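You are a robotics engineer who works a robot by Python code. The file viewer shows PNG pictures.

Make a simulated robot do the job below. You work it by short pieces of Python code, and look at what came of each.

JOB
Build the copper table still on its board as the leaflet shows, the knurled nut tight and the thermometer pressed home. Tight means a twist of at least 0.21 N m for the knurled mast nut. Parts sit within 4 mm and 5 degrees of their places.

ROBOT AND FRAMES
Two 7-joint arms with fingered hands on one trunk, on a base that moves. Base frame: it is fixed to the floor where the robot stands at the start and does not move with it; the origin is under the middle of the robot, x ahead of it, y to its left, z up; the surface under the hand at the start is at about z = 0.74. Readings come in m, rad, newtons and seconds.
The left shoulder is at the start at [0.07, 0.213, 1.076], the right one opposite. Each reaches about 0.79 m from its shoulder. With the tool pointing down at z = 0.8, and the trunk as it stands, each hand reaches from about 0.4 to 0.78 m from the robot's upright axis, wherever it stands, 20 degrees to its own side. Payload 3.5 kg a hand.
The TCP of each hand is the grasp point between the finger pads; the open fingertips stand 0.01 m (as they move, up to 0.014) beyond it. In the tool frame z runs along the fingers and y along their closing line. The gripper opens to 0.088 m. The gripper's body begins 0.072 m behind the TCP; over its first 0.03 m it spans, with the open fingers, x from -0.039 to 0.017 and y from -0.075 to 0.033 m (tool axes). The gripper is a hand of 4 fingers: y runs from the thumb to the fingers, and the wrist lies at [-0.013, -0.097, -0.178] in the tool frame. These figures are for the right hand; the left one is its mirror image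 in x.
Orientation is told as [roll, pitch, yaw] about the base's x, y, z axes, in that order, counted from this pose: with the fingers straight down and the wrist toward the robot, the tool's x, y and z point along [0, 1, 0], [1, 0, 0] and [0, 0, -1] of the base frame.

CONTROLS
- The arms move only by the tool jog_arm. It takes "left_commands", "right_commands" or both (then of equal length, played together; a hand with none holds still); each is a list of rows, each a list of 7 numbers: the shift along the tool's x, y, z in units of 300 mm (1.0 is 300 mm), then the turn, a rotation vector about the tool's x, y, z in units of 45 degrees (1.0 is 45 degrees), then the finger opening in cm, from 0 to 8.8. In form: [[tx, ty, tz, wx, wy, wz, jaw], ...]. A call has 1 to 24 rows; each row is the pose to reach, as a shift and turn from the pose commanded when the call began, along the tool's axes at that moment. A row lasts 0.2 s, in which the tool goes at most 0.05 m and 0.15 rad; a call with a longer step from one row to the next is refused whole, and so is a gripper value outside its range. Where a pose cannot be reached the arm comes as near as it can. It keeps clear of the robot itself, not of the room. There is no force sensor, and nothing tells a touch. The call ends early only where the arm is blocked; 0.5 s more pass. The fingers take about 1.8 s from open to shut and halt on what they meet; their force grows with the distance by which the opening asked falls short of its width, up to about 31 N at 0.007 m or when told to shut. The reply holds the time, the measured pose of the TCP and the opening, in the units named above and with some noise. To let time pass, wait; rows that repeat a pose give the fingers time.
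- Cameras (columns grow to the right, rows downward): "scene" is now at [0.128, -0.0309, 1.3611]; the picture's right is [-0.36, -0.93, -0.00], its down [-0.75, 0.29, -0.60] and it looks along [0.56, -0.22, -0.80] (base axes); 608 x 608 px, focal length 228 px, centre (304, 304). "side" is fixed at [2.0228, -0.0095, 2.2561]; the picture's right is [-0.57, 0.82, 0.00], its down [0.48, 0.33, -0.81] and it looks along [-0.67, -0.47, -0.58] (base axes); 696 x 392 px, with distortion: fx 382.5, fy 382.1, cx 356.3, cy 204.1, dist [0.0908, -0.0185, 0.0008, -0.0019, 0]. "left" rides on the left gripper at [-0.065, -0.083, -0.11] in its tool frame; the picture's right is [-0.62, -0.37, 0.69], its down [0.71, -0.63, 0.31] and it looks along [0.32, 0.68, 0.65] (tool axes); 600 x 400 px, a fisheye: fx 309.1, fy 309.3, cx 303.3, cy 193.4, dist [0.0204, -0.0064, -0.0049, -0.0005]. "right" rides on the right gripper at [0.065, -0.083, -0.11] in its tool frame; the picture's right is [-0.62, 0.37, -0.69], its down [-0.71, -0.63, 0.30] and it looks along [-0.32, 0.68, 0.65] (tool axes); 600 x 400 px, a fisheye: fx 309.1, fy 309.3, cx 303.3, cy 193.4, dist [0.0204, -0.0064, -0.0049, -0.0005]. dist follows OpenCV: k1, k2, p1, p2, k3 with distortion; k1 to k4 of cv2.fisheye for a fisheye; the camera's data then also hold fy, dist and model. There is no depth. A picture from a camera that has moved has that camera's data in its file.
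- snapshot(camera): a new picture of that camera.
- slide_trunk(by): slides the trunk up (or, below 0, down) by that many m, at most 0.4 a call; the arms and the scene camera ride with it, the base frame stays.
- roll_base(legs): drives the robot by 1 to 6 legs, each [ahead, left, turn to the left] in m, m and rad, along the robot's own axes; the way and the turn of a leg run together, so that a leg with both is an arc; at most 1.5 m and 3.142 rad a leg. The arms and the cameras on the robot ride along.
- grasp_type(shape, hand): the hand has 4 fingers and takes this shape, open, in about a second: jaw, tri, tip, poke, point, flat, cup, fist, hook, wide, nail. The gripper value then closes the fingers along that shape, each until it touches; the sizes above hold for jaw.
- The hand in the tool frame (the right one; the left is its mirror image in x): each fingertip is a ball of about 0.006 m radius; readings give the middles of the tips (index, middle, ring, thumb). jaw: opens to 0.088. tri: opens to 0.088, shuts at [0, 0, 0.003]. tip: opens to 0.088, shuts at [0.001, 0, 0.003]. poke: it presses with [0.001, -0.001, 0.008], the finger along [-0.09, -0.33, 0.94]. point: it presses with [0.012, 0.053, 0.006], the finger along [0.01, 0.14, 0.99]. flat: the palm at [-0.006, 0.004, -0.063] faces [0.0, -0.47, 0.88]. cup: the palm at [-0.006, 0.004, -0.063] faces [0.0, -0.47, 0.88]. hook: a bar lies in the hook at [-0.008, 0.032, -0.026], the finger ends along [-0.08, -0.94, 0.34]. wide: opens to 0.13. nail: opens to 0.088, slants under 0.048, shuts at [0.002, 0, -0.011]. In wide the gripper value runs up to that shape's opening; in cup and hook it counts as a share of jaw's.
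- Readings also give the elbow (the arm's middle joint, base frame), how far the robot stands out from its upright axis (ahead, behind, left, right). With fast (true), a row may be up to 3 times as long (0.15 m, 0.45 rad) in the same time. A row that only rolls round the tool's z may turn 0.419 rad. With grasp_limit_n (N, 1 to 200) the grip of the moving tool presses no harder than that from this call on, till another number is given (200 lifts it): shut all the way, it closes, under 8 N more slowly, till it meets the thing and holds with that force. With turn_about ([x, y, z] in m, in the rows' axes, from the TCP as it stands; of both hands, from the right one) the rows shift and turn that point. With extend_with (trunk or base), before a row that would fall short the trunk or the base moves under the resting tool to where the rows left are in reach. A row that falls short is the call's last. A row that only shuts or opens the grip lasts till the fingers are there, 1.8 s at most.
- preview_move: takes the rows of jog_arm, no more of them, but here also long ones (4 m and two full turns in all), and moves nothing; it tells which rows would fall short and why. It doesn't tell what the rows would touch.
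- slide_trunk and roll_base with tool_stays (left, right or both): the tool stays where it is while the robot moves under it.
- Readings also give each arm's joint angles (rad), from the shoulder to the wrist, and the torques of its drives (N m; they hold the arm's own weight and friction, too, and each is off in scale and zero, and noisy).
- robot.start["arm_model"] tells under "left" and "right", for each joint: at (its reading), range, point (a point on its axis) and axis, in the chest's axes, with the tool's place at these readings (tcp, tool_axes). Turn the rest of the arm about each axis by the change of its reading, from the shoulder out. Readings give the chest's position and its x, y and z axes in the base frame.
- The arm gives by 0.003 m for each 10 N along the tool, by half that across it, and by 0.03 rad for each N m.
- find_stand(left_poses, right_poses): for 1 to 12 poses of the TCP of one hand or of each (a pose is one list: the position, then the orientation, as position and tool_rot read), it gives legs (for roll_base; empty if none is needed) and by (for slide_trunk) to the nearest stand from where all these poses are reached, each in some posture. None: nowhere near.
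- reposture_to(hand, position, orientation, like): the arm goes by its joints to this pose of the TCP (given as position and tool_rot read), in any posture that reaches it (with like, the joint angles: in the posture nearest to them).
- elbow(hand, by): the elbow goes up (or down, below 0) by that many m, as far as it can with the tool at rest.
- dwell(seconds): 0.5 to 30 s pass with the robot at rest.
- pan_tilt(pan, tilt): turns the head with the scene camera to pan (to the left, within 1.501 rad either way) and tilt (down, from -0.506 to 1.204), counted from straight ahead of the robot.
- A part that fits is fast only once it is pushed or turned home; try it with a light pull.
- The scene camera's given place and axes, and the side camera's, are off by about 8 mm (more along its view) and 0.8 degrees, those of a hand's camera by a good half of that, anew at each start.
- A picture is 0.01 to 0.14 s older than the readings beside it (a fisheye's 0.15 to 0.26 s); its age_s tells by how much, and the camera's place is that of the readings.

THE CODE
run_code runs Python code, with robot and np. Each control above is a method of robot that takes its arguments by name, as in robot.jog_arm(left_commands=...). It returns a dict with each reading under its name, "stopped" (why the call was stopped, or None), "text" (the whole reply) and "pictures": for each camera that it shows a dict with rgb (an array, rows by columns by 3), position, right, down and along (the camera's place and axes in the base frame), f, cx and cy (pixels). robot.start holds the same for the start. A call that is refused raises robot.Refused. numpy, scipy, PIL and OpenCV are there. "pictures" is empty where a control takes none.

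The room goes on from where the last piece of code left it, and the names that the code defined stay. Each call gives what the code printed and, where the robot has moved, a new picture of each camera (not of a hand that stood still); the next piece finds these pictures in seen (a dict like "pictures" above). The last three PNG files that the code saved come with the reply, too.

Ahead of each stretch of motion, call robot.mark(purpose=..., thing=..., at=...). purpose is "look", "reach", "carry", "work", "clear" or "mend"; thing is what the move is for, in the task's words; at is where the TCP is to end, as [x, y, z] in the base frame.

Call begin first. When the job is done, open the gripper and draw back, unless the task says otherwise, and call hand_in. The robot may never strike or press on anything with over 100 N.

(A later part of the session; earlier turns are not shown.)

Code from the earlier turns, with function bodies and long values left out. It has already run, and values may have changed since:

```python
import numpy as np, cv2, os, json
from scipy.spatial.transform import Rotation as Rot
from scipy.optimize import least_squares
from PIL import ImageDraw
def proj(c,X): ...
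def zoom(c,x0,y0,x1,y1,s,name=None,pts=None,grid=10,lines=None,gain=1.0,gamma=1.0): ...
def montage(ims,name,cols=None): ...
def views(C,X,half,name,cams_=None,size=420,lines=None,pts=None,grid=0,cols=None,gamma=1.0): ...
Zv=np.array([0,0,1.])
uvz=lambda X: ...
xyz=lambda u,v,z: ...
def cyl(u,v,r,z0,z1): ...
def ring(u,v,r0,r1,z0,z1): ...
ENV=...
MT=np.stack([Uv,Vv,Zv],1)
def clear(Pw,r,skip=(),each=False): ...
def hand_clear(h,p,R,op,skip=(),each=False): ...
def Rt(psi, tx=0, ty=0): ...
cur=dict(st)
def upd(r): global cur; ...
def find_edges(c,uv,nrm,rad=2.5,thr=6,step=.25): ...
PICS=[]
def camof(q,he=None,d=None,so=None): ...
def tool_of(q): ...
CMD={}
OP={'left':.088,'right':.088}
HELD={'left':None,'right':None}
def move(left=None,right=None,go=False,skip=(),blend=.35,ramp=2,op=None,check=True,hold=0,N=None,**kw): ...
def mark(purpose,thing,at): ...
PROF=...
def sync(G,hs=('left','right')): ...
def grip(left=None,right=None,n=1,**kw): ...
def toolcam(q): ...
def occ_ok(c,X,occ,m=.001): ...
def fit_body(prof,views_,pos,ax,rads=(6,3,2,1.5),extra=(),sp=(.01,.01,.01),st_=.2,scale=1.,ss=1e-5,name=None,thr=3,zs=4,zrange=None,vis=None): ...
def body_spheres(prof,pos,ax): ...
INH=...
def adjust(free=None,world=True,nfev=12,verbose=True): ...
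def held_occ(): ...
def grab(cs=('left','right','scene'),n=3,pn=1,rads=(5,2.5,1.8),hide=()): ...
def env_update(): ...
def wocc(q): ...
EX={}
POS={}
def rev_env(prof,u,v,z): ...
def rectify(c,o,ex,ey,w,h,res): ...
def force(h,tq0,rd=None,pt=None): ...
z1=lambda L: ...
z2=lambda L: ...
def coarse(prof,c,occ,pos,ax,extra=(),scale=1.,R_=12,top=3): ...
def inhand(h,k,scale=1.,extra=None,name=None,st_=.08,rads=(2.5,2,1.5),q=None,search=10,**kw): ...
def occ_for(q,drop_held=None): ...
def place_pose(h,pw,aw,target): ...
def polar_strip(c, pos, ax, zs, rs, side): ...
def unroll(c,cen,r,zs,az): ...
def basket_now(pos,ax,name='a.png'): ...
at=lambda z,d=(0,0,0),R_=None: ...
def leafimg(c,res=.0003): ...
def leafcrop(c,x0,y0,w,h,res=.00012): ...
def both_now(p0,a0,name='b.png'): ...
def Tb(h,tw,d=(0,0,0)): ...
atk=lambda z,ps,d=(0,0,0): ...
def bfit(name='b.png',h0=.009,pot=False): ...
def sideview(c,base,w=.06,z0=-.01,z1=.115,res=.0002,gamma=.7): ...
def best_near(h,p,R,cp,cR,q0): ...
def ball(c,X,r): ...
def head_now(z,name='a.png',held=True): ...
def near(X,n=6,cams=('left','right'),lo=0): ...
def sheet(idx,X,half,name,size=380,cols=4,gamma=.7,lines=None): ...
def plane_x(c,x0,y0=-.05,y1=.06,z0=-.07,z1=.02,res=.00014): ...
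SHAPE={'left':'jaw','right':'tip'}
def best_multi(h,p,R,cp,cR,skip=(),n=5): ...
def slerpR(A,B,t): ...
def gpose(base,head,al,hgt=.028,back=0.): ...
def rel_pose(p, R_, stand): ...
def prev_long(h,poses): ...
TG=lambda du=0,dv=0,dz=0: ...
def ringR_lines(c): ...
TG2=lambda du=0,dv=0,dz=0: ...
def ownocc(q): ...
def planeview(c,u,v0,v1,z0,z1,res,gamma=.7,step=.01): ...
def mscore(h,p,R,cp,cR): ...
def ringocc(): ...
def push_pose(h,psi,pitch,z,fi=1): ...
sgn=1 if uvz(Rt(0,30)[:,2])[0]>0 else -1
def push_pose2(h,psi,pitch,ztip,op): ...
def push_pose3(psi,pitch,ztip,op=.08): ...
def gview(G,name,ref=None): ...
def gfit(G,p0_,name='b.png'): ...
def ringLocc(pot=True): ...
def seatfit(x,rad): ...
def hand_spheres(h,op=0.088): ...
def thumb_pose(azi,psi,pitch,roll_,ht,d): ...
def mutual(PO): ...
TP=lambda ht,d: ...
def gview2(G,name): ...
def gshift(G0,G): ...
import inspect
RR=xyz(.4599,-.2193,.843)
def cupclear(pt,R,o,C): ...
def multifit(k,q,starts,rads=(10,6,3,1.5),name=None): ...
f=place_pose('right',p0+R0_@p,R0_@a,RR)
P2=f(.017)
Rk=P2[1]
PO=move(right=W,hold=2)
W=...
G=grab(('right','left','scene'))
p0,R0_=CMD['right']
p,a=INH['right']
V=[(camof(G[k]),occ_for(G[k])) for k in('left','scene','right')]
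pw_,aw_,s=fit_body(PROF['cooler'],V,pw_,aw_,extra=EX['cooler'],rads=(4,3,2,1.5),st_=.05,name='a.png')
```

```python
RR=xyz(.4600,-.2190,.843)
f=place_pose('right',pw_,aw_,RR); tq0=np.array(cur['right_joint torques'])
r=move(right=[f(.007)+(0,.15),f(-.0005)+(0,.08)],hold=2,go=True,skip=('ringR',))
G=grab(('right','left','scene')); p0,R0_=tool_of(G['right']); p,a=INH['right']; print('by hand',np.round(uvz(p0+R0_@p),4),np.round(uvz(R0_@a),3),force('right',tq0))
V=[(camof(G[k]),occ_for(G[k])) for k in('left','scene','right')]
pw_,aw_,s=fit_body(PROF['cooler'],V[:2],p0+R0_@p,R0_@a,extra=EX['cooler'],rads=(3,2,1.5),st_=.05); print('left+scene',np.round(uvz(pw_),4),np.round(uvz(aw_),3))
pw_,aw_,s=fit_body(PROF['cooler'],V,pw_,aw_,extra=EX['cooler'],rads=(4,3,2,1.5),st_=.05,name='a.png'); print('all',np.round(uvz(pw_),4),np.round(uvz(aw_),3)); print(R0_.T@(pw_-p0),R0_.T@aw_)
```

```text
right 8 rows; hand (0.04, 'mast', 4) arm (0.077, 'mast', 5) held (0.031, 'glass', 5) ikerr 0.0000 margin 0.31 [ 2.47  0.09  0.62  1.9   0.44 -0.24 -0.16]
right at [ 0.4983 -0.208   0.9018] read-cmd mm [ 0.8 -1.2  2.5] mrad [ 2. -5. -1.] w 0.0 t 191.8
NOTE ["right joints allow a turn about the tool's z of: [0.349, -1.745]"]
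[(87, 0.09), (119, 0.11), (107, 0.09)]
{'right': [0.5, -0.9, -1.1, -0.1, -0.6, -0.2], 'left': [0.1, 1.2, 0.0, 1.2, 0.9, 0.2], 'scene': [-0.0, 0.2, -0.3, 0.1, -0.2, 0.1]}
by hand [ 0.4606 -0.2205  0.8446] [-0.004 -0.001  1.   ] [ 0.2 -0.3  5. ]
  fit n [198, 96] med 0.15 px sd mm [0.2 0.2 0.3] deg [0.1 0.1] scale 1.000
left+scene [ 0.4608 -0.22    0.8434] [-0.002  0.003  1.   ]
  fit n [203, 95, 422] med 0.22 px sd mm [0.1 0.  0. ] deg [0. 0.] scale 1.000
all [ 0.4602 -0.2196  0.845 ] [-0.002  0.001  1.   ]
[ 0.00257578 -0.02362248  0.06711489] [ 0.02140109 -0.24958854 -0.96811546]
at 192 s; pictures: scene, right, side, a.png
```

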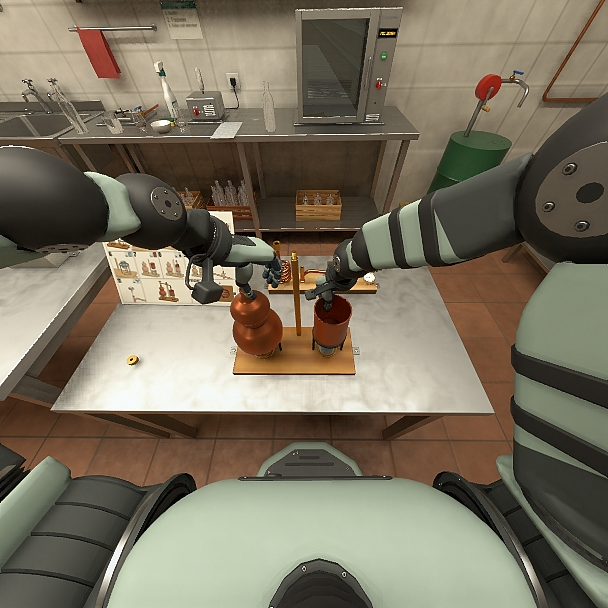

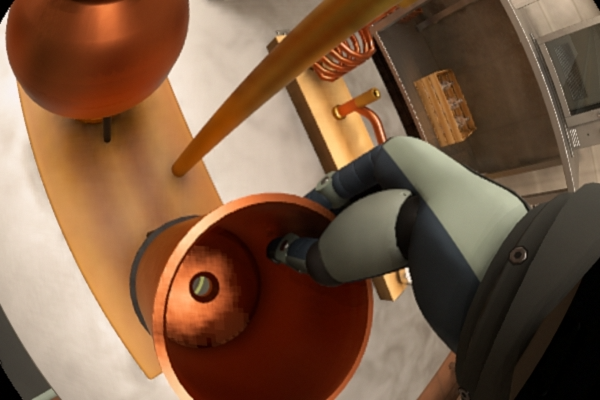

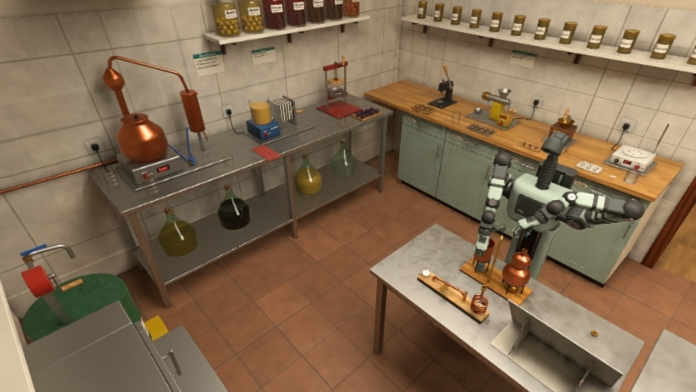

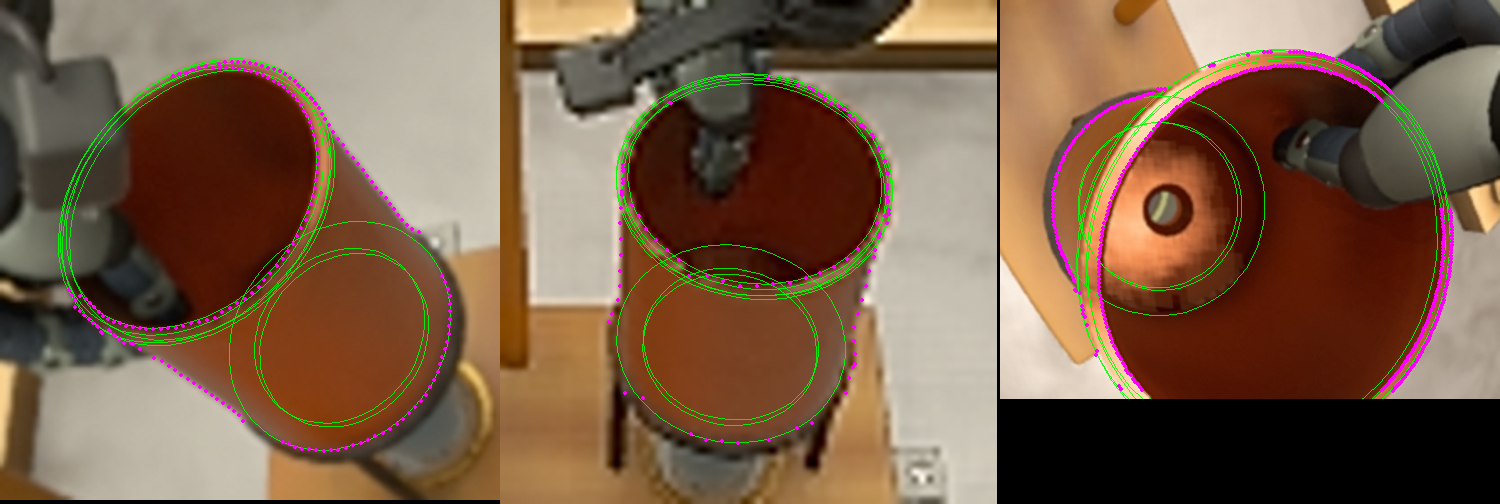

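```python
POS['cooler']=xyz(.4603,-.2197,.8443)
XC=xyz(.7209,-.0703,.85); print(near(XC,14))
sheet([i for d,i in near(XC,8)],XC,.105,'a.png')
print(ENV['coil'],ENV['pipe']); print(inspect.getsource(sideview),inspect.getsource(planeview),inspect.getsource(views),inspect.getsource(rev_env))
```

```text
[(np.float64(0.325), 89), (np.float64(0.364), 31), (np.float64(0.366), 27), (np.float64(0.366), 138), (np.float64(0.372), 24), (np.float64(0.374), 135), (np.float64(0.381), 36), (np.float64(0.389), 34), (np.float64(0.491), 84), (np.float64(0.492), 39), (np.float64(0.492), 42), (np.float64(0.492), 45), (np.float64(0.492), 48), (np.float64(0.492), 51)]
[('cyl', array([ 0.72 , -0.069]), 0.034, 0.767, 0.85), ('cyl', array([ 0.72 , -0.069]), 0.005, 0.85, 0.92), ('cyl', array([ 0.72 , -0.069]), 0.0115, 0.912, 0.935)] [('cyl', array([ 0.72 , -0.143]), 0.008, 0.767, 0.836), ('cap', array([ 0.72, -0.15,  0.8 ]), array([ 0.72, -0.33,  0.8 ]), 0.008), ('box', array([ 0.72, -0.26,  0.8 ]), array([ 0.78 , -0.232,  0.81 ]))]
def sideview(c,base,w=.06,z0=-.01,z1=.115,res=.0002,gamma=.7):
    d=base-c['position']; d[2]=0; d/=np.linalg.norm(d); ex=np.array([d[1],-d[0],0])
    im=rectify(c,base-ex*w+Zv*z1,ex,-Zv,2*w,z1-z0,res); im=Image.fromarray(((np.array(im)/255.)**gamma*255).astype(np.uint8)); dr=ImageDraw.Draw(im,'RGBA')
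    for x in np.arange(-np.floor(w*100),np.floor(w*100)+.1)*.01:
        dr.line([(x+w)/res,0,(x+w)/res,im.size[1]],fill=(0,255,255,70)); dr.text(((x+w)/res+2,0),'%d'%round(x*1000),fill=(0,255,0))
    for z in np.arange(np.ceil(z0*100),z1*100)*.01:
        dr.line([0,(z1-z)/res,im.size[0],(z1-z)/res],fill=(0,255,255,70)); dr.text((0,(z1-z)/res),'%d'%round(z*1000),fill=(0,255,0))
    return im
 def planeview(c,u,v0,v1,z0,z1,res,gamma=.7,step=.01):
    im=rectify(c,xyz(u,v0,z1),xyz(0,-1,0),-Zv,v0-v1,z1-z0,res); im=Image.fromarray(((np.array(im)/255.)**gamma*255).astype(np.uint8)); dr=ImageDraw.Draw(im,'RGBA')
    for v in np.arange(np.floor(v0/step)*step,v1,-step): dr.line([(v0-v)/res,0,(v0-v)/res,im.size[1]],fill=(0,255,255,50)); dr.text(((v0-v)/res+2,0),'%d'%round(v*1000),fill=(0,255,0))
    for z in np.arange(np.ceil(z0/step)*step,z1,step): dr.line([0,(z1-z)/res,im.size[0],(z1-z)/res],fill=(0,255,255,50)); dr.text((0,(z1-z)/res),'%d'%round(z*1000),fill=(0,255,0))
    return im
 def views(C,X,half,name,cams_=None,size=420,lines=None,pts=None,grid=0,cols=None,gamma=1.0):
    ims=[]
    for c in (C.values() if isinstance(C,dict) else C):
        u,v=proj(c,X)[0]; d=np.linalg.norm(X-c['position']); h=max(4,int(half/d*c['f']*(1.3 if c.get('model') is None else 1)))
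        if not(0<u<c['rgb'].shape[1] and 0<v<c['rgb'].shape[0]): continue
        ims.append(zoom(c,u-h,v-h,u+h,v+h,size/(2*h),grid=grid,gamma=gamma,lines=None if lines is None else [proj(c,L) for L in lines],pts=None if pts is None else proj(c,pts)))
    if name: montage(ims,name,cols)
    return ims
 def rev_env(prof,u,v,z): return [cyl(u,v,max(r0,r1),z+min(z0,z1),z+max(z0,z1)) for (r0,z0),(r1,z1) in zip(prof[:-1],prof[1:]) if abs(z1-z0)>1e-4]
at 192 s; pictures: a.png
```

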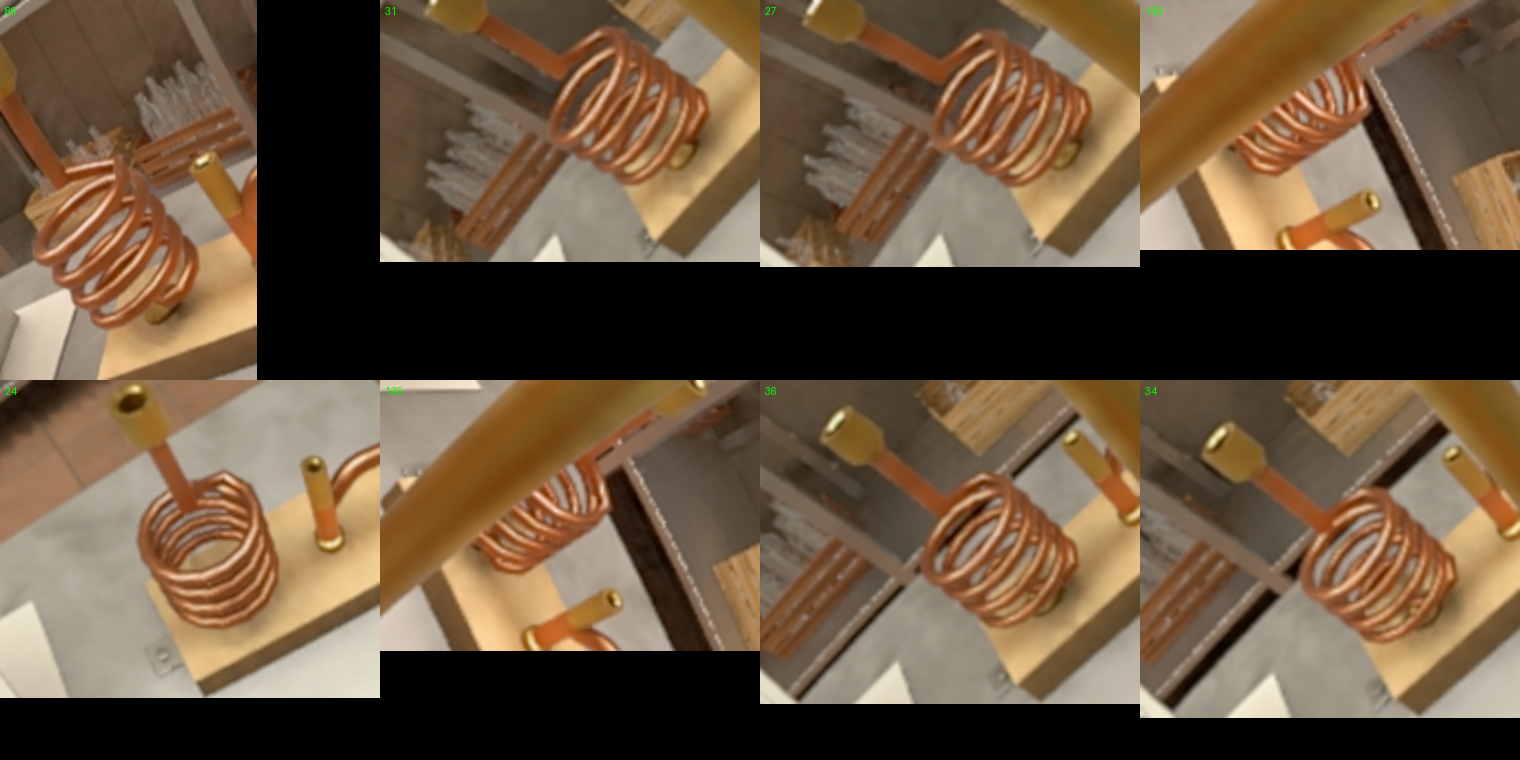

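```python
B0=xyz(.7209,-.0703,.7652)
montage([sideview(camof(PICS[i]),B0,w=.045,z0=-.015,z1=.18,res=.00022) for i in(89,31,36,24)],'a.png',4)
```

```text
at 192 s; pictures: a.png
```

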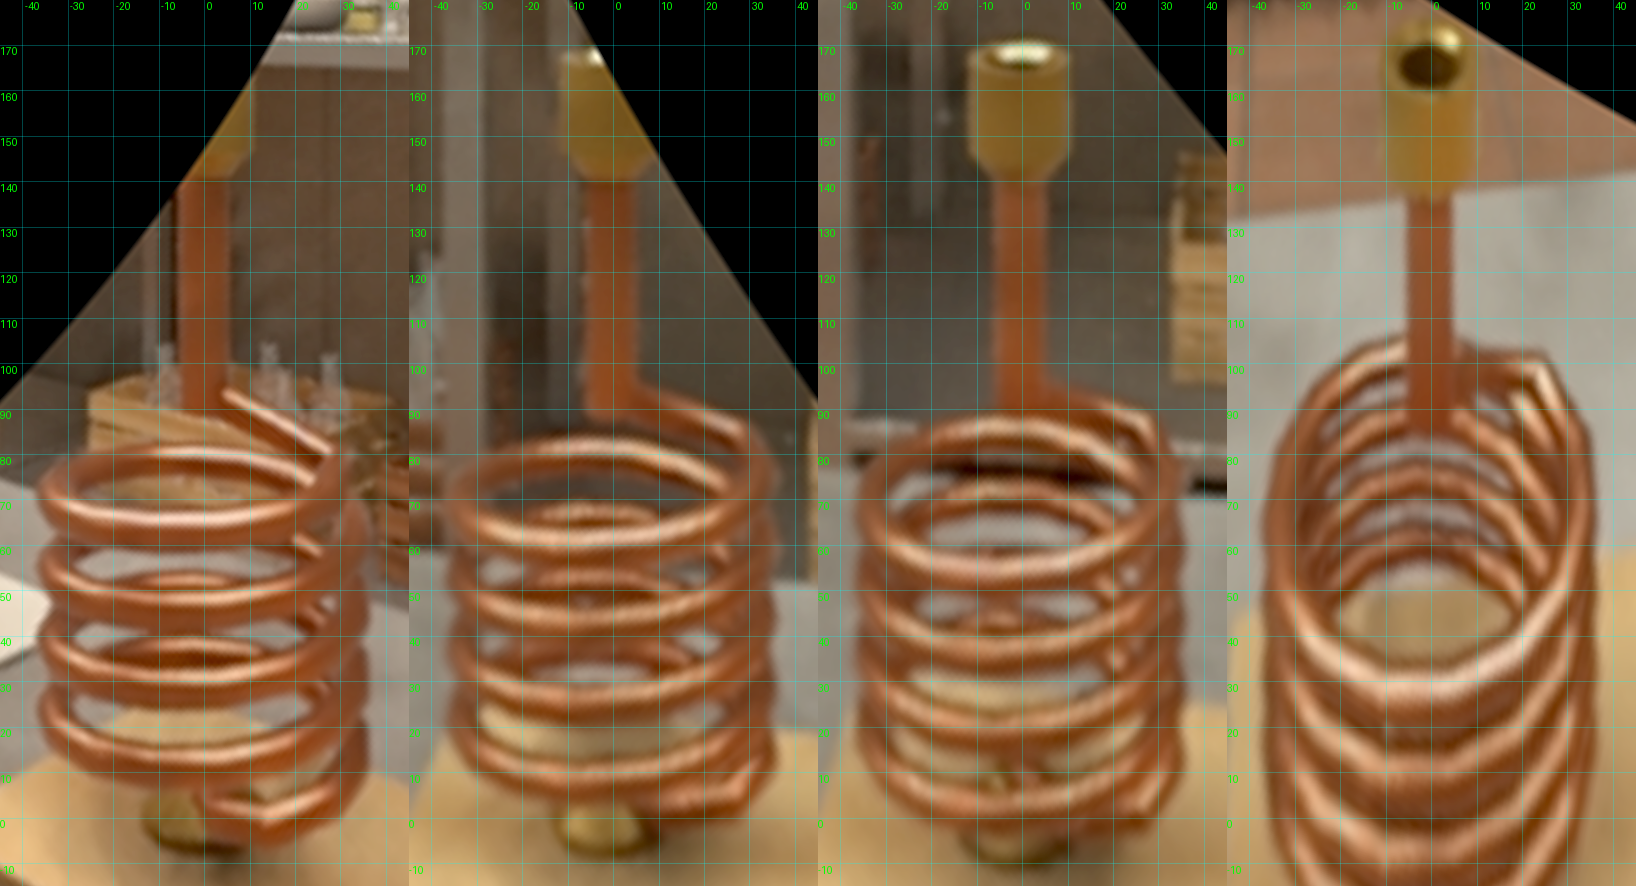

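```python
ENV['cooler']=[ring(.4603,-.2197,.0395,.0436,.8443,.9505)] if False else ENV.get('cooler')
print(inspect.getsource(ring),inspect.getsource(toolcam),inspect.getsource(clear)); print(ENV['ringR'])
```

```text
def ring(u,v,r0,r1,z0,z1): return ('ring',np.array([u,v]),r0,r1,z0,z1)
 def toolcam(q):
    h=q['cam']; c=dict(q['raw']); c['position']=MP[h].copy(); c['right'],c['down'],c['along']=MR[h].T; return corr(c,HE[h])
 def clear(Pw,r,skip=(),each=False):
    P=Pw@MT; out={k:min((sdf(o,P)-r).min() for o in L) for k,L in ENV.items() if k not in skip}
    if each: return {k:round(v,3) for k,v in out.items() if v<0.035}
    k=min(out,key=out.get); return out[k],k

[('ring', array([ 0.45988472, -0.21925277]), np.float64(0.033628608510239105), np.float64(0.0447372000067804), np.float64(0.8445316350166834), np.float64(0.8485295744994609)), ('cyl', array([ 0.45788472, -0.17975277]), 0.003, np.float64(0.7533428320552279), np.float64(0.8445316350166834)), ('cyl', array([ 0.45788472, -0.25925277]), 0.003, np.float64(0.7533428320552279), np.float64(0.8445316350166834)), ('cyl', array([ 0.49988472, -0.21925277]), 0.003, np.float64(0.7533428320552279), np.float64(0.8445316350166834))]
at 192 s; pictures: none, as the robot has not moved
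```

```python
ENV['cooler']=[ring(.4603,-.2197,.0398,.0425,.8443,.9505),cyl(.4603,-.2197,.04,.8443,.853)]
ENV['coil']=[cyl(.7209,-.0703,.036,.772,.852),cyl(.7209,-.0703,.0055,.85,.912),cyl(.7209,-.0703,.0112,.911,.934)]
HELD['right']=None
def camat(h,p,R):
    c=toolcam(G[h]); c=dict(c); c['position']=p+R@c['position']
    for k in('right','down','along'): c[k]=R@c[k]
    return c
T=np.array([xyz(.46,-.22,z) for z in(.82,.95,1.02,1.06,1.1)])
for P_,psi,pt_ in[((.5,-.39,1.0),50,15),((.5,-.38,.99),45,20),((.5,-.39,1.0),35,15),((.48,-.40,1.0),30,10),((.5,-.39,1.0),60,10)]:
    R=Rt(psi,pt_*sgn); c=camat('right',xyz(*P_),R); print(P_,psi,pt_,np.round(uvz(c['position']),3),np.round(proj(c,T)).tolist(),prev_long('right',[(CMD['right'][0]+Zv*.07,CMD['right'][1]),(xyz(*P_),R)]))
```

```text
(0.5, -0.39, 1.0) 50 15 [ 0.378 -0.438  1.091] [[101.0, 148.0], [161.0, 62.0], [216.0, -1.0], [256.0, -39.0], [300.0, -75.0]] every row is in reach
(0.5, -0.38, 0.99) 45 20 [ 0.369 -0.422  1.07 ] [[80.0, 160.0], [145.0, 64.0], [206.0, -5.0], [250.0, -45.0], [298.0, -83.0]] every row is in reach
(0.5, -0.39, 1.0) 35 15 [ 0.37  -0.405  1.091] [[63.0, 150.0], [114.0, 52.0], [168.0, -23.0], [211.0, -70.0], [262.0, -115.0]] every row is in reach
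(0.48, -0.4, 1.0) 30 10 [ 0.357 -0.399  1.1  ] [[78.0, 133.0], [126.0, 40.0], [176.0, -33.0], [217.0, -80.0], [265.0, -125.0]] every row is in reach
(0.5, -0.39, 1.0) 60 10 [ 0.393 -0.451  1.1  ] [[138.0, 141.0], [200.0, 64.0], [253.0, 8.0], [292.0, -26.0], [334.0, -60.0]] every row is in reach
at 192 s; pictures: scene, side
```

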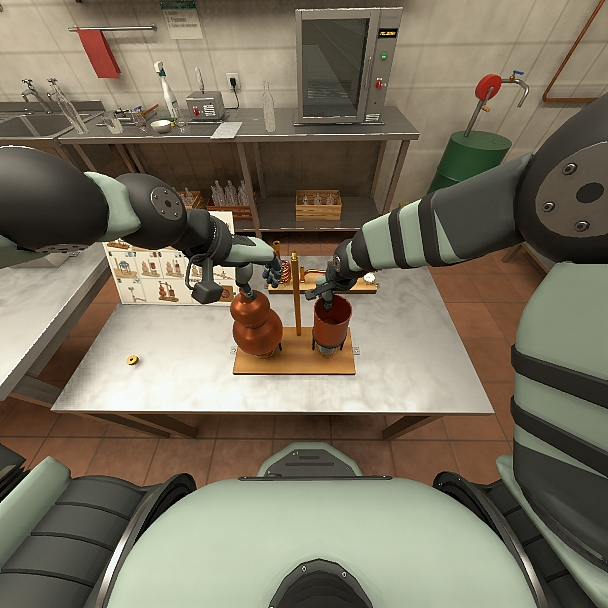

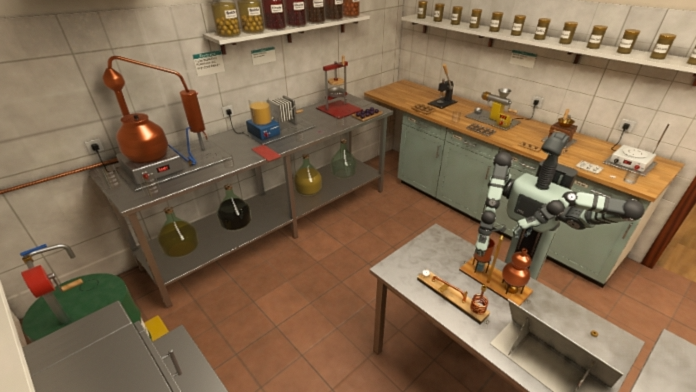

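```python
for P_,psi,pt_ in[((.48,-.35,1.05),40,10),((.48,-.35,1.05),50,10),((.48,-.34,1.04),45,0),((.47,-.35,1.07),35,0)]:
    R=Rt(psi,pt_*sgn); c=camat('right',xyz(*P_),R); print(P_,psi,pt_,np.round(uvz(c['position']),3),np.round(proj(c,T)).tolist(),prev_long('right',[(CMD['right'][0]+Zv*.07,CMD['right'][1]),(xyz(*P_),R)]))
SHAPE['left']='tip'
XS=xyz(.7209,-.0703,.9341); RL=Rt(-30)
gl=XS-Zv*.008-RL@np.array([-.0005,0,0])
WL=[(xyz(.60,-.055,1.04),RL,.05),(gl+Zv*.035,RL,.045,.7)]
PO=move(left=WL)
print(prev_long('left',[(gl+Zv*.035,RL),(gl,RL),(gl+Zv*.06,RL),(xyz(.6,-.2,1.14),RL),(xyz(.4603,-.2197,1.145),RL),(xyz(.4603,-.2197,1.0135),RL)]))
SHAPE['left']='jaw'
```

```text
(0.48, -0.35, 1.05) 40 10 [ 0.358 -0.371  1.15 ] [[95.0, 193.0], [137.0, 128.0], [179.0, 73.0], [213.0, 33.0], [257.0, -12.0]] every row is in reach
(0.48, -0.35, 1.05) 50 10 [ 0.364 -0.391  1.15 ] [[113.0, 192.0], [160.0, 131.0], [204.0, 80.0], [239.0, 44.0], [282.0, 4.0]] every row is in reach
(0.48, -0.34, 1.04) 45 0 [ 0.374 -0.358  1.157] [[131.0, 173.0], [172.0, 116.0], [214.0, 64.0], [249.0, 26.0], [296.0, -20.0]] every row is in reach
(0.47, -0.35, 1.07) 35 0 [ 0.363 -0.349  1.187] [[116.0, 176.0], [147.0, 124.0], [178.0, 78.0], [204.0, 43.0], [241.0, -1.0]] every row is in reach
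left 11 rows; hand (0.024, 'coil', 10) arm (0.119, 'head', 10) held (9.0,) ikerr 0.0000 margin 0.35 [ 1.98  0.12  0.88  0.76  0.66 -0.56 -1.07]
preview: every row is in reach
left hand would fall short: row 5, 6 (row 5: the arm would meet the other arm; short by 0.013 m and 0.0 rad; the last pose is in reach with the trunk moved by -0.2 m; with extend_with the robot looks for a place from which the rows are in reach)
at 192 s; pictures: scene, side
```

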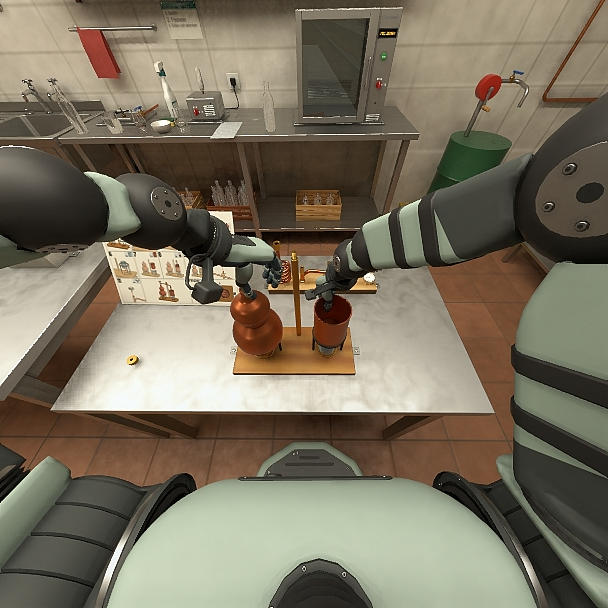

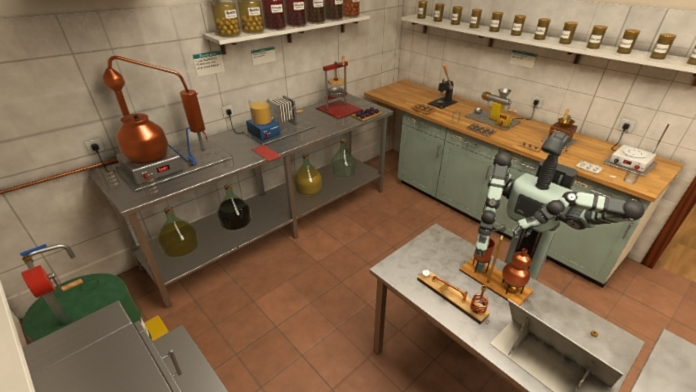

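```python
sync(G,('left',))
p0,R0_=CMD['right']; RW=Rt(38); PW=xyz(.475,-.36,1.06)
WR=[(p0+Zv*.001,R0_,.03),(p0+Zv*.07,R0_,.03,.55),(p0+xyz(0,-.04,.11),slerpR(R0_,RW,.3),.03),(PW,RW,.03)]
WL=[(xyz(.60,-.055,1.04),RL,.04),(gl+Zv*.04,RL,.05,.7)]
PO=move(left=WL,right=WR,hold=1,blend=.25); print(mutual(PO))
for i,(p,R,o) in enumerate(PO['right']): print(i,np.round(uvz(p),3),round(o,3),hand_clear('right',p,R,o),hand_clear('left',*PO['left'][i]))
```

```text
sync left [-0.4 -1.4  0.2] [-0. -0.  0.]
left 13 rows; hand (0.029, 'mast', 2) arm (0.122, 'head', 11) held (9.0,) ikerr 0.0000 margin 0.35 [ 1.99  0.12  0.88  0.75  0.67 -0.57 -1.08]
right 13 rows; hand (-0.003, 'cooler', 0) arm (0.077, 'mast', 0) held (9.0,) ikerr 0.0000 margin 0.08 [ 2.77  0.91  0.84  2.03  0.88 -0.45 -0.97]
preview: every row is in reach
[0.047 0.056 0.078 0.107 0.106 0.101 0.112 0.138 0.178 0.218 0.243 0.252
 0.252]
0 [ 0.498 -0.208  0.902] 0.002 (np.float64(-0.00271336785130054), 'cooler') (np.float64(0.047705209986285906), 'head')
1 [ 0.498 -0.208  0.902] 0.008 (np.float64(-0.0012614904070968307), 'cooler') (np.float64(0.042253884749417506), 'head')
2 [ 0.498 -0.208  0.902] 0.018 (np.float64(-0.0005578011366903449), 'cooler') (np.float64(0.028905784894023945), 'mast')
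3 [ 0.498 -0.208  0.904] 0.028 (np.float64(0.0014274658598842672), 'cooler') (np.float64(0.03683786392664243), 'head')
4 [ 0.498 -0.208  0.926] 0.03 (np.float64(0.010817397175156928), 'cooler') (np.float64(0.06541245396124223), 'head')
5 [ 0.498 -0.208  0.952] 0.03 (np.float64(0.010816780274237233), 'cooler') (np.float64(0.08070536576367439), 'mast')
6 [ 0.498 -0.216  0.979] 0.03 (np.float64(0.019383542925713565), 'cooler') (np.float64(0.06726376444871492), 'mast')
7 [ 0.497 -0.25   1.011] 0.03 (np.float64(0.049460388729016716), 'cooler') (np.float64(0.06077694188604311), 'coil')
8 [ 0.489 -0.291  1.03 ] 0.03 (np.float64(0.0743529687369204), 'cooler') (np.float64(0.043404164622165904), 'coil')
9 [ 0.481 -0.329  1.047] 0.03 (np.float64(0.10278715231089956), 'cooler') (np.float64(0.03257336236158533), 'coil')
10 [ 0.477 -0.352  1.057] 0.03 (np.float64(0.12273126704994669), 'cooler') (np.float64(0.029599961555735597), 'coil')
11 [ 0.475 -0.36   1.06 ] 0.03 (np.float64(0.12970506111215876), 'cooler') (np.float64(0.02938109680572487), 'coil')
12 [ 0.475 -0.36   1.06 ] 0.03 (np.float64(0.12970506111215876), 'cooler') (np.float64(0.02938109680572487), 'coil')
at 192 s; pictures: scene, side
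```

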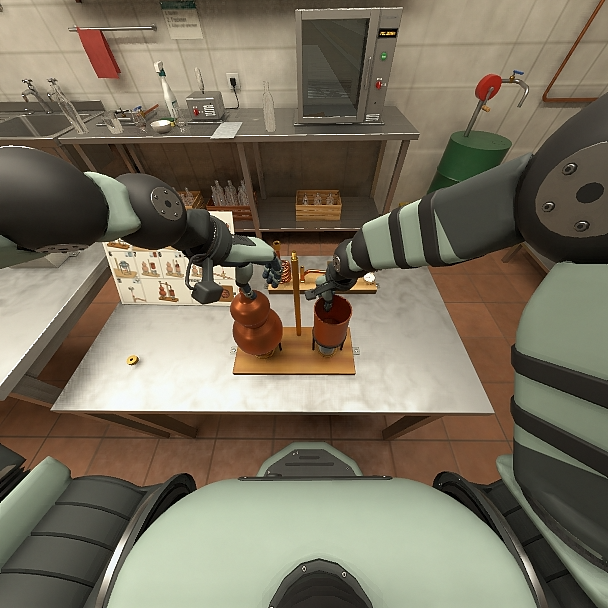

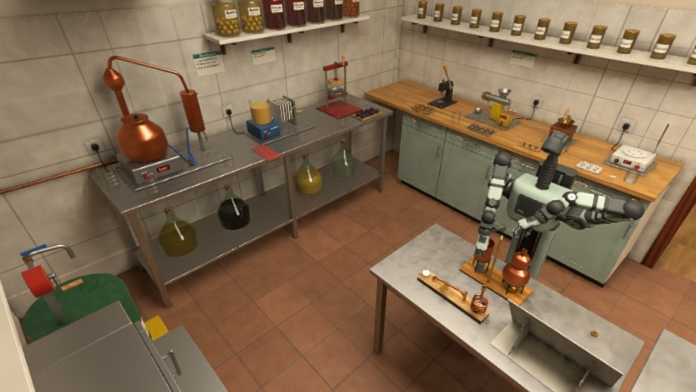

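```python
mark('clear','cooler',PW)
r=grip(right=.03)
mark('reach','coil',gl)
WR=[(p0+Zv*.07,R0_,.03,.5),(p0+xyz(0,-.04,.11),slerpR(R0_,RW,.3),.03),(PW,RW,.03)]
WL=[(xyz(.52,-.05,1.065),Rt(-40),.035),(xyz(.62,-.055,1.03),RL,.045),(gl+Zv*.04,RL,.06,.7)]
r=move(left=WL,right=WR,blend=.25,go=True)
upd(robot.grasp_type(shape='tip',hand='left')); SHAPE['left']='tip'; OP['left']=cur['left_gripper_width']; print(cur['left_gripper_width'],cur['left_fingertips'])
G=grab(); sync(G)
V=[(camof(G[k]),occ_for(G[k])) for k in('right','scene')]
pw_,aw_,s=fit_body(PROF['cooler'],V,POS['cooler'],Zv,extra=EX['cooler'],rads=(4,3,2,1.5),st_=.05,name='a.png'); print('cooler',np.round(uvz(pw_),4),np.round(uvz(aw_),3))
```

```text
right w 0.0294 [[0.0048, 0.0192, 0.0029], [-0.009, 0.0209, 0.0029], [-0.0227, 0.0213, 0.0009], [-0.0004, -0.0221, 0.0023]] [ 1.4 -1.1  0.1] t 193.4
[]
left 11 rows; hand (0.032, 'coil', 9) arm (0.122, 'head', 10) held (9.0,) ikerr 0.0000 margin 0.35 [ 1.99  0.12  0.88  0.75  0.67 -0.57 -1.08]
right 11 rows; hand (0.002, 'cooler', 0) arm (0.078, 'mast', 0) held (9.0,) ikerr 0.0000 margin 0.07 [ 2.82  0.88  0.76  2.03  0.82 -0.46 -0.96]
left at [ 0.7212 -0.0699  0.9661] read-cmd mm [1.  1.4 1.3] mrad [ 1. -0.  0.] w 0.0601 t 196.9
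right at [ 0.475 -0.36   1.06 ] read-cmd mm [ 0.5 -3.2 -1.7] mrad [ 1.  1. -4.] w 0.0294 t 196.9
NOTE ["left joints allow a turn about the tool's z of: [0.349, -0.873]", "right joints allow a turn about the tool's z of: [2.443, -3.316]"]
0.0768 [[-0.0009, 0.0491, 0.0018], [0.0073, -0.0031, -0.0373], [0.0206, -0.0067, -0.043], [0.0001, -0.0499, 0.0012]]
[(60, 0.07), (113, 0.1), (170, 0.13)]
{'left': [0.0, 0.9, 0.2, -0.3, -0.2, 1.0], 'right': [0.7, 0.6, -0.1, 0.3, -0.4, -0.2], 'scene': [-0.2, 0.0, 0.1, 0.0, -0.1, -0.0]}
sync left [0.8 2.6 0.8] [ 2. -2.  1.]
sync right [ 1.1 -3.5 -1. ] [ 2. -1. -3.]
  fit n [283, 133] med 0.18 px sd mm [0.2 0.2 0.2] deg [0.1 0.1] scale 1.000
cooler [ 0.4597 -0.2201  0.8441] [-0.002 -0.002  1.   ]
at 200 s; pictures: scene, right, left, side, a.png
```

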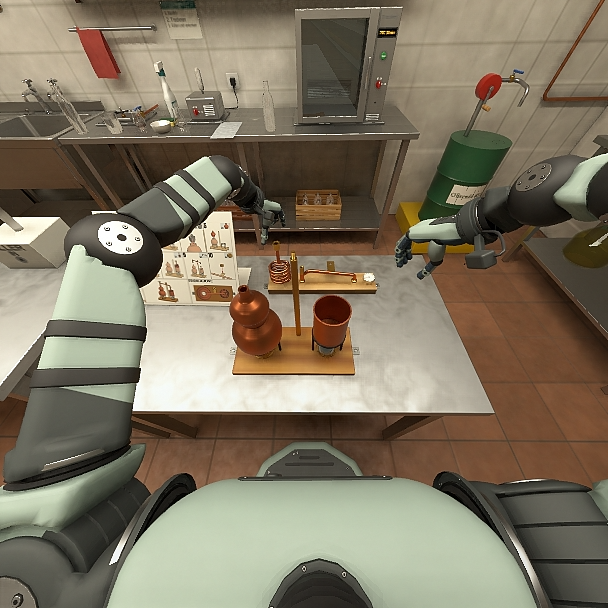

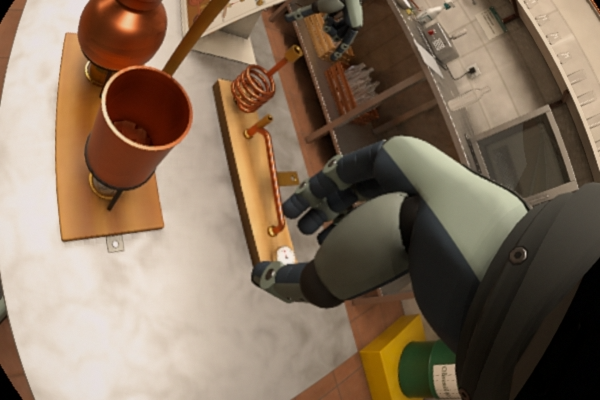

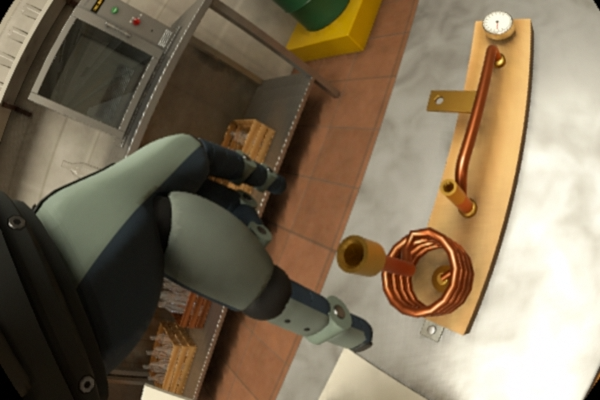

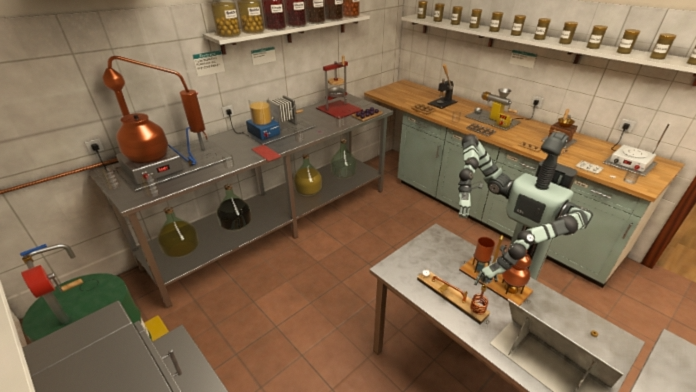

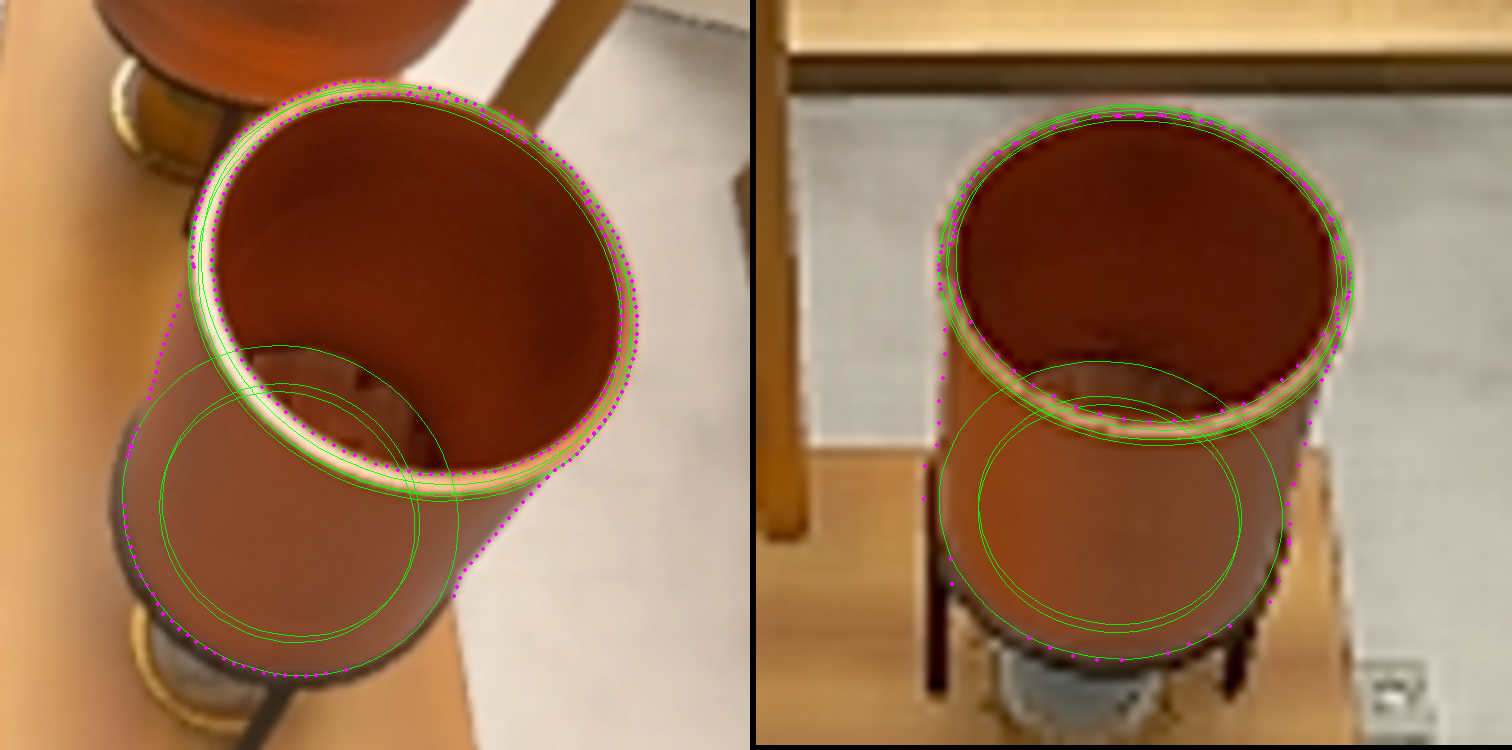

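```python
POS['cooler']=xyz(.4600,-.2198,.8442); GC1=G; IL=len(PICS)-3; print(IL,PICS[IL]['cam'])
c=camof(G['left']); zoom(c,320,0,560,350,4,grid=0,gamma=.8).save('a.png')
```

```text
141 left
at 200 s; pictures: a.png
```

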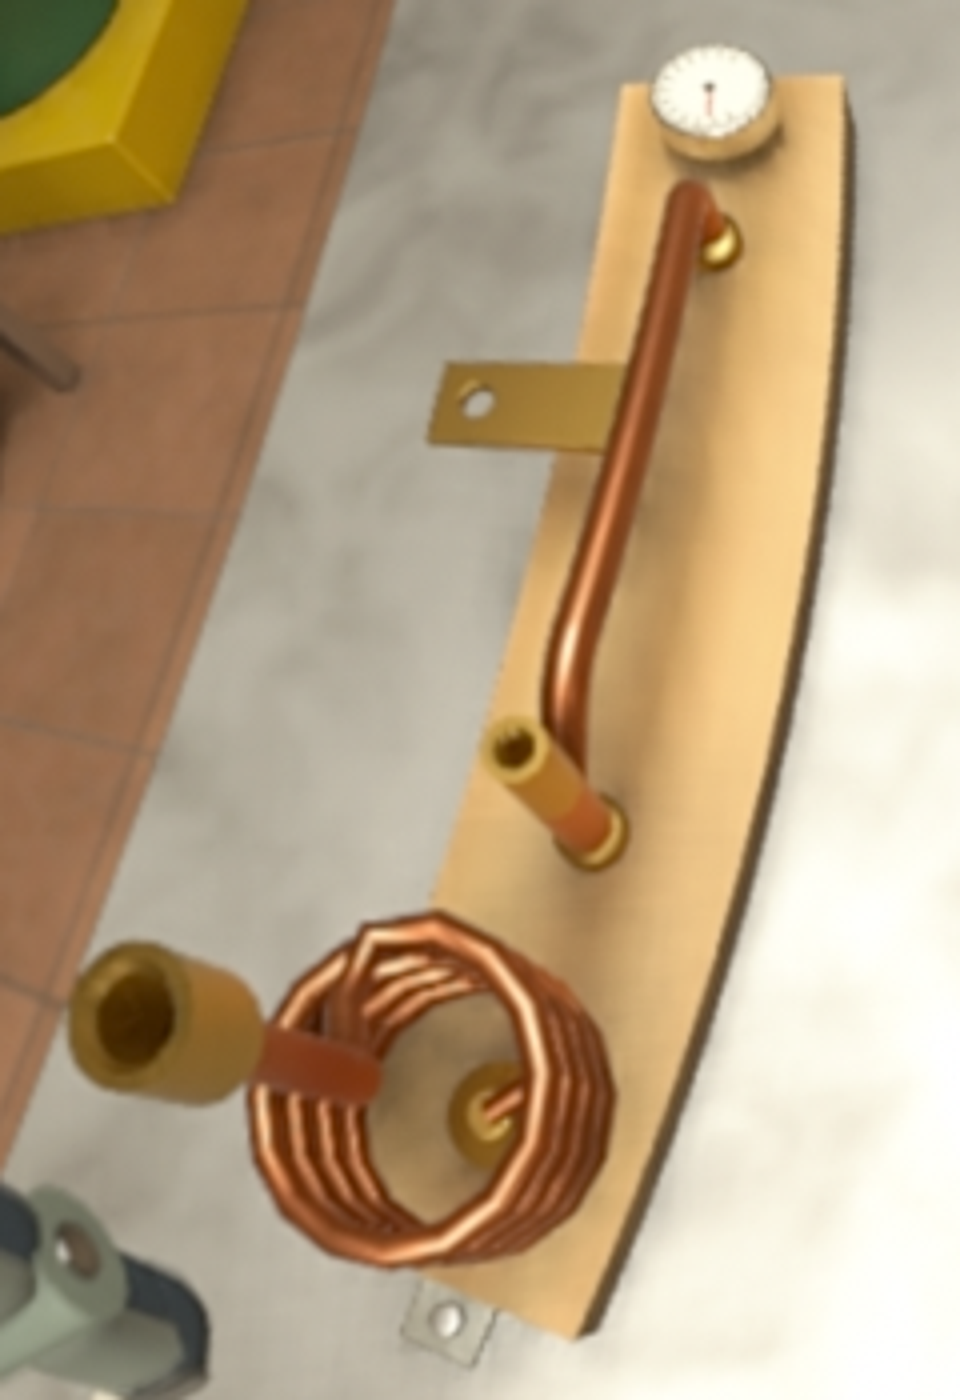

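```python
def m_spheres(M,step=.002):
    S=[]
    for e_ in M:
        if e_[0]=='tube':
            P,r=np.array(e_[1],float),e_[2]; flat=len(e_)>3
            for A,B in zip(P[:-1],P[1:]):
                L=np.linalg.norm(B-A); d=(B-A)/L; a,b=(min(r*.9,L/2),max(L-r*.9,L/2)) if flat else (0,L)
                for t in np.linspace(a,b,max(2,int((b-a)/step)+1)): S.append(np.r_[A+d*t,min(r,L/2) if flat else r])
        if e_[0]=='occ': S+=list(e_[1])
    return np.array(S)
def m_points(M,cl_,step,ns=None):
    L=[];T=[];nn=[];k=0
    for e_ in M:
        if e_[0]=='tube':
            P,r=np.array(e_[1],float),e_[2]
            for A,B in zip(P[:-1],P[1:]):
                l=np.linalg.norm(B-A); d=(B-A)/l; n=ns[k] if ns else max(1,int(l/step)); nn.append(n); k+=1
                X=A+np.outer((np.arange(n)+.5)/n,B-A); w=cl_-A; w=w-d*(w@d); D=np.linalg.norm(w); w/=D; s=np.cross(d,w); cs=min(r/D,1)
                for sg in(-1,1): L.append(X+r*(w*cs+sg*s*np.sqrt(1-cs*cs))); T.append(np.tile(d,(n,1)))
        elif e_[0]=='circ':
            n=ns[k] if ns else max(10,int(6.28*e_[2]/step)); nn.append(n); k+=1; a=np.linspace(0,2*np.pi,n,endpoint=False)
            L.append(np.array(e_[1])+e_[2]*np.c_[np.cos(a),np.sin(a),0*a]); T.append(np.c_[-np.sin(a),np.cos(a),0*a])
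        elif e_[0]=='seg':
            A,B=np.array(e_[1],float),np.array(e_[2],float); l=np.linalg.norm(B-A); n=ns[k] if ns else max(1,int(l/step)); nn.append(n); k+=1
            L.append(A+np.outer((np.arange(n)+.5)/n,B-A)); T.append(np.tile((B-A)/l,(n,1)))
    return np.vstack(L),np.vstack(T),nn
def fit_model(mf,par,views_,pos,R,sp=(.01,.01,.01),sr=(.1,.1,.1),spar=None,rads=(4,2.5,1.5),name=None,thr=4,verbose=True,wts=None,size=760):
    par=np.array(par,float); free=np.nonzero(spar)[0] if spar is not None else np.array([],int)
    x0=np.r_[pos,0,0,0,par[free]]; sg=np.r_[sp,sr,np.array(spar)[free] if len(free) else []]; x=x0.copy()
    def un(x):
        q=par.copy(); q[free]=x[6:]; return x[:3],R@Rot.from_rotvec(x[3:6]).as_matrix(),q
    for rad in rads:
        p,Rm,q=un(x); M=mf(q); S=m_spheres(M); Sw=np.c_[p+S[:,:3]@Rm.T,S[:,3]*.88]; obs=[]
        for k,(c,occ) in enumerate(views_):
            cl_=Rm.T@(c['position']-p); L,T,ns=m_points(M,cl_,1.6*np.linalg.norm(cl_)/c['f']); X=p+L@Rm.T
            ok=occ_ok(c,X,occ)&occ_ok(c,X,Sw,0)&((X-c['position'])@c['along']>0); uv=proj(c,X); tg=proj(c,X+1e-5*T@Rm.T)-uv; tg/=np.linalg.norm(tg,axis=1)[:,None]+1e-15; n=np.c_[tg[:,1],-tg[:,0]]
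            if ok.sum()<3: continue
            ed,g,_=find_edges(c,uv[ok],n[ok],rad,thr=thr); obs.append((c,np.nonzero(ok)[0][g],ed[g],n[ok][g],ns,ok,1 if wts is None else wts[k]))
        def f(x):
            p,Rm,q=un(x); M=mf(q); return np.concatenate([((proj(c,p+m_points(M,Rm.T@(c['position']-p),0,ns)[0][ix]@Rm.T)-ed)*n).sum(1)/.5*w for c,ix,ed,n,ns,ok,w in obs])
        def ff(x):
            r_=f(x); return np.r_[np.sign(r_)*np.sqrt(np.log1p((r_/(rad/2))**2))*(rad/2),(x-x0)/sg]
        s=least_squares(ff,x,x_scale=np.minimum(sg,np.r_[[.001]*3,[.02]*3,sg[6:]]),max_nfev=12); x=s.x
    p,Rm,q=un(x); r_=np.abs(f(x))*.5; sd=np.sqrt(np.diag(np.linalg.inv(s.jac.T@s.jac))); fit_model.score=(r_<.5).sum()
    if verbose: print('  fit n',[len(o[1]) for o in obs],'good',fit_model.score,'med %.2f px'%np.median(r_),'sd mm',np.round(sd[:3]*1000,1),'deg',np.round(np.degrees(sd[3:6]),1))
    if name:
        ims=[];M=mf(q)
        for c,ix,ed,n,ns,ok,w in obs:
            U=proj(c,p+m_points(M,Rm.T@(c['position']-p),0,ns)[0]@Rm.T)[ok]; m=(U.max(0)+U.min(0))/2; hw=(U.max(0)-U.min(0)).max()*.55+4; s_=min(size,1520/min(len(obs),3))/(2*hw)
            x0_,y0_=int(max(0,m[0]-hw)),int(max(0,m[1]-hw)); im=zoom(c,x0_,y0_,m[0]+hw,m[1]+hw,s_,grid=0,gamma=.8); d=ImageDraw.Draw(im)
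            for u,v in U: d.ellipse([(u-x0_+.5)*s_-1.5,(v-y0_+.5)*s_-1.5,(u-x0_+.5)*s_+.5,(v-y0_+.5)*s_+.5],fill=(0,255,0))
            ims.append(im)
        montage(ims,name,min(len(ims),3))
    return p,Rm,q
def coilM(q):
    Rh,r,zt,zb,a0,zs,rs,ri,out=q; a=a0-np.arange(49)*np.pi/6; H=np.c_[Rh*np.cos(a),Rh*np.sin(a),np.linspace(zt,zb,49)]
    M=[('tube',np.r_[[[0,0,.091]],H,[[0,0,.007]]],r),('tube',[(0,0,.092),(0,0,.141)],.0055,1),('tube',[(0,0,.148),(0,0,zs)],rs,1),('circ',(0,0,zs),rs),('circ',(0,0,zs),ri),('circ',(0,0,.001),.012)]
    if out>0: M+=[('tube',[(0,0,-out),(0,0,0)],.004,1)]
    return M
CPAR=[.0322,.004,.081,.014,-np.pi/2,.1688,.0112,.008,0]
Vc=[(camof(PICS[i]),PICS[i]['occ'] if i!=IL else wocc(PICS[i])) for i in(IL,IL+1,89,36,24,31)]
pc,Rc_,CPAR=fit_model(coilM,CPAR,Vc,B0,MT,sp=(.003,.003,.0003),sr=(.01,.01,1e-4),spar=[.001,.001,.004,.004,.2,.002,.001,.001,0],rads=(3,2,1.5,1.2),name='a.png')
print(np.round(uvz(pc),4),np.round(uvz(Rc_[:,2]),4),np.round(CPAR,4))
```

```text
fit n [461, 395, 453, 501, 450, 491] good 1570 med 0.43 px sd mm [0.1 0.1 0.1] deg [0.  0.1 0. ]
[ 0.7188 -0.0704  0.7639] [0.019  0.0049 0.9998] [ 0.0337  0.0031  0.0833  0.0159 -1.5855  0.1692  0.0109  0.0094  0.    ]
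at 200 s; pictures: a.png
```

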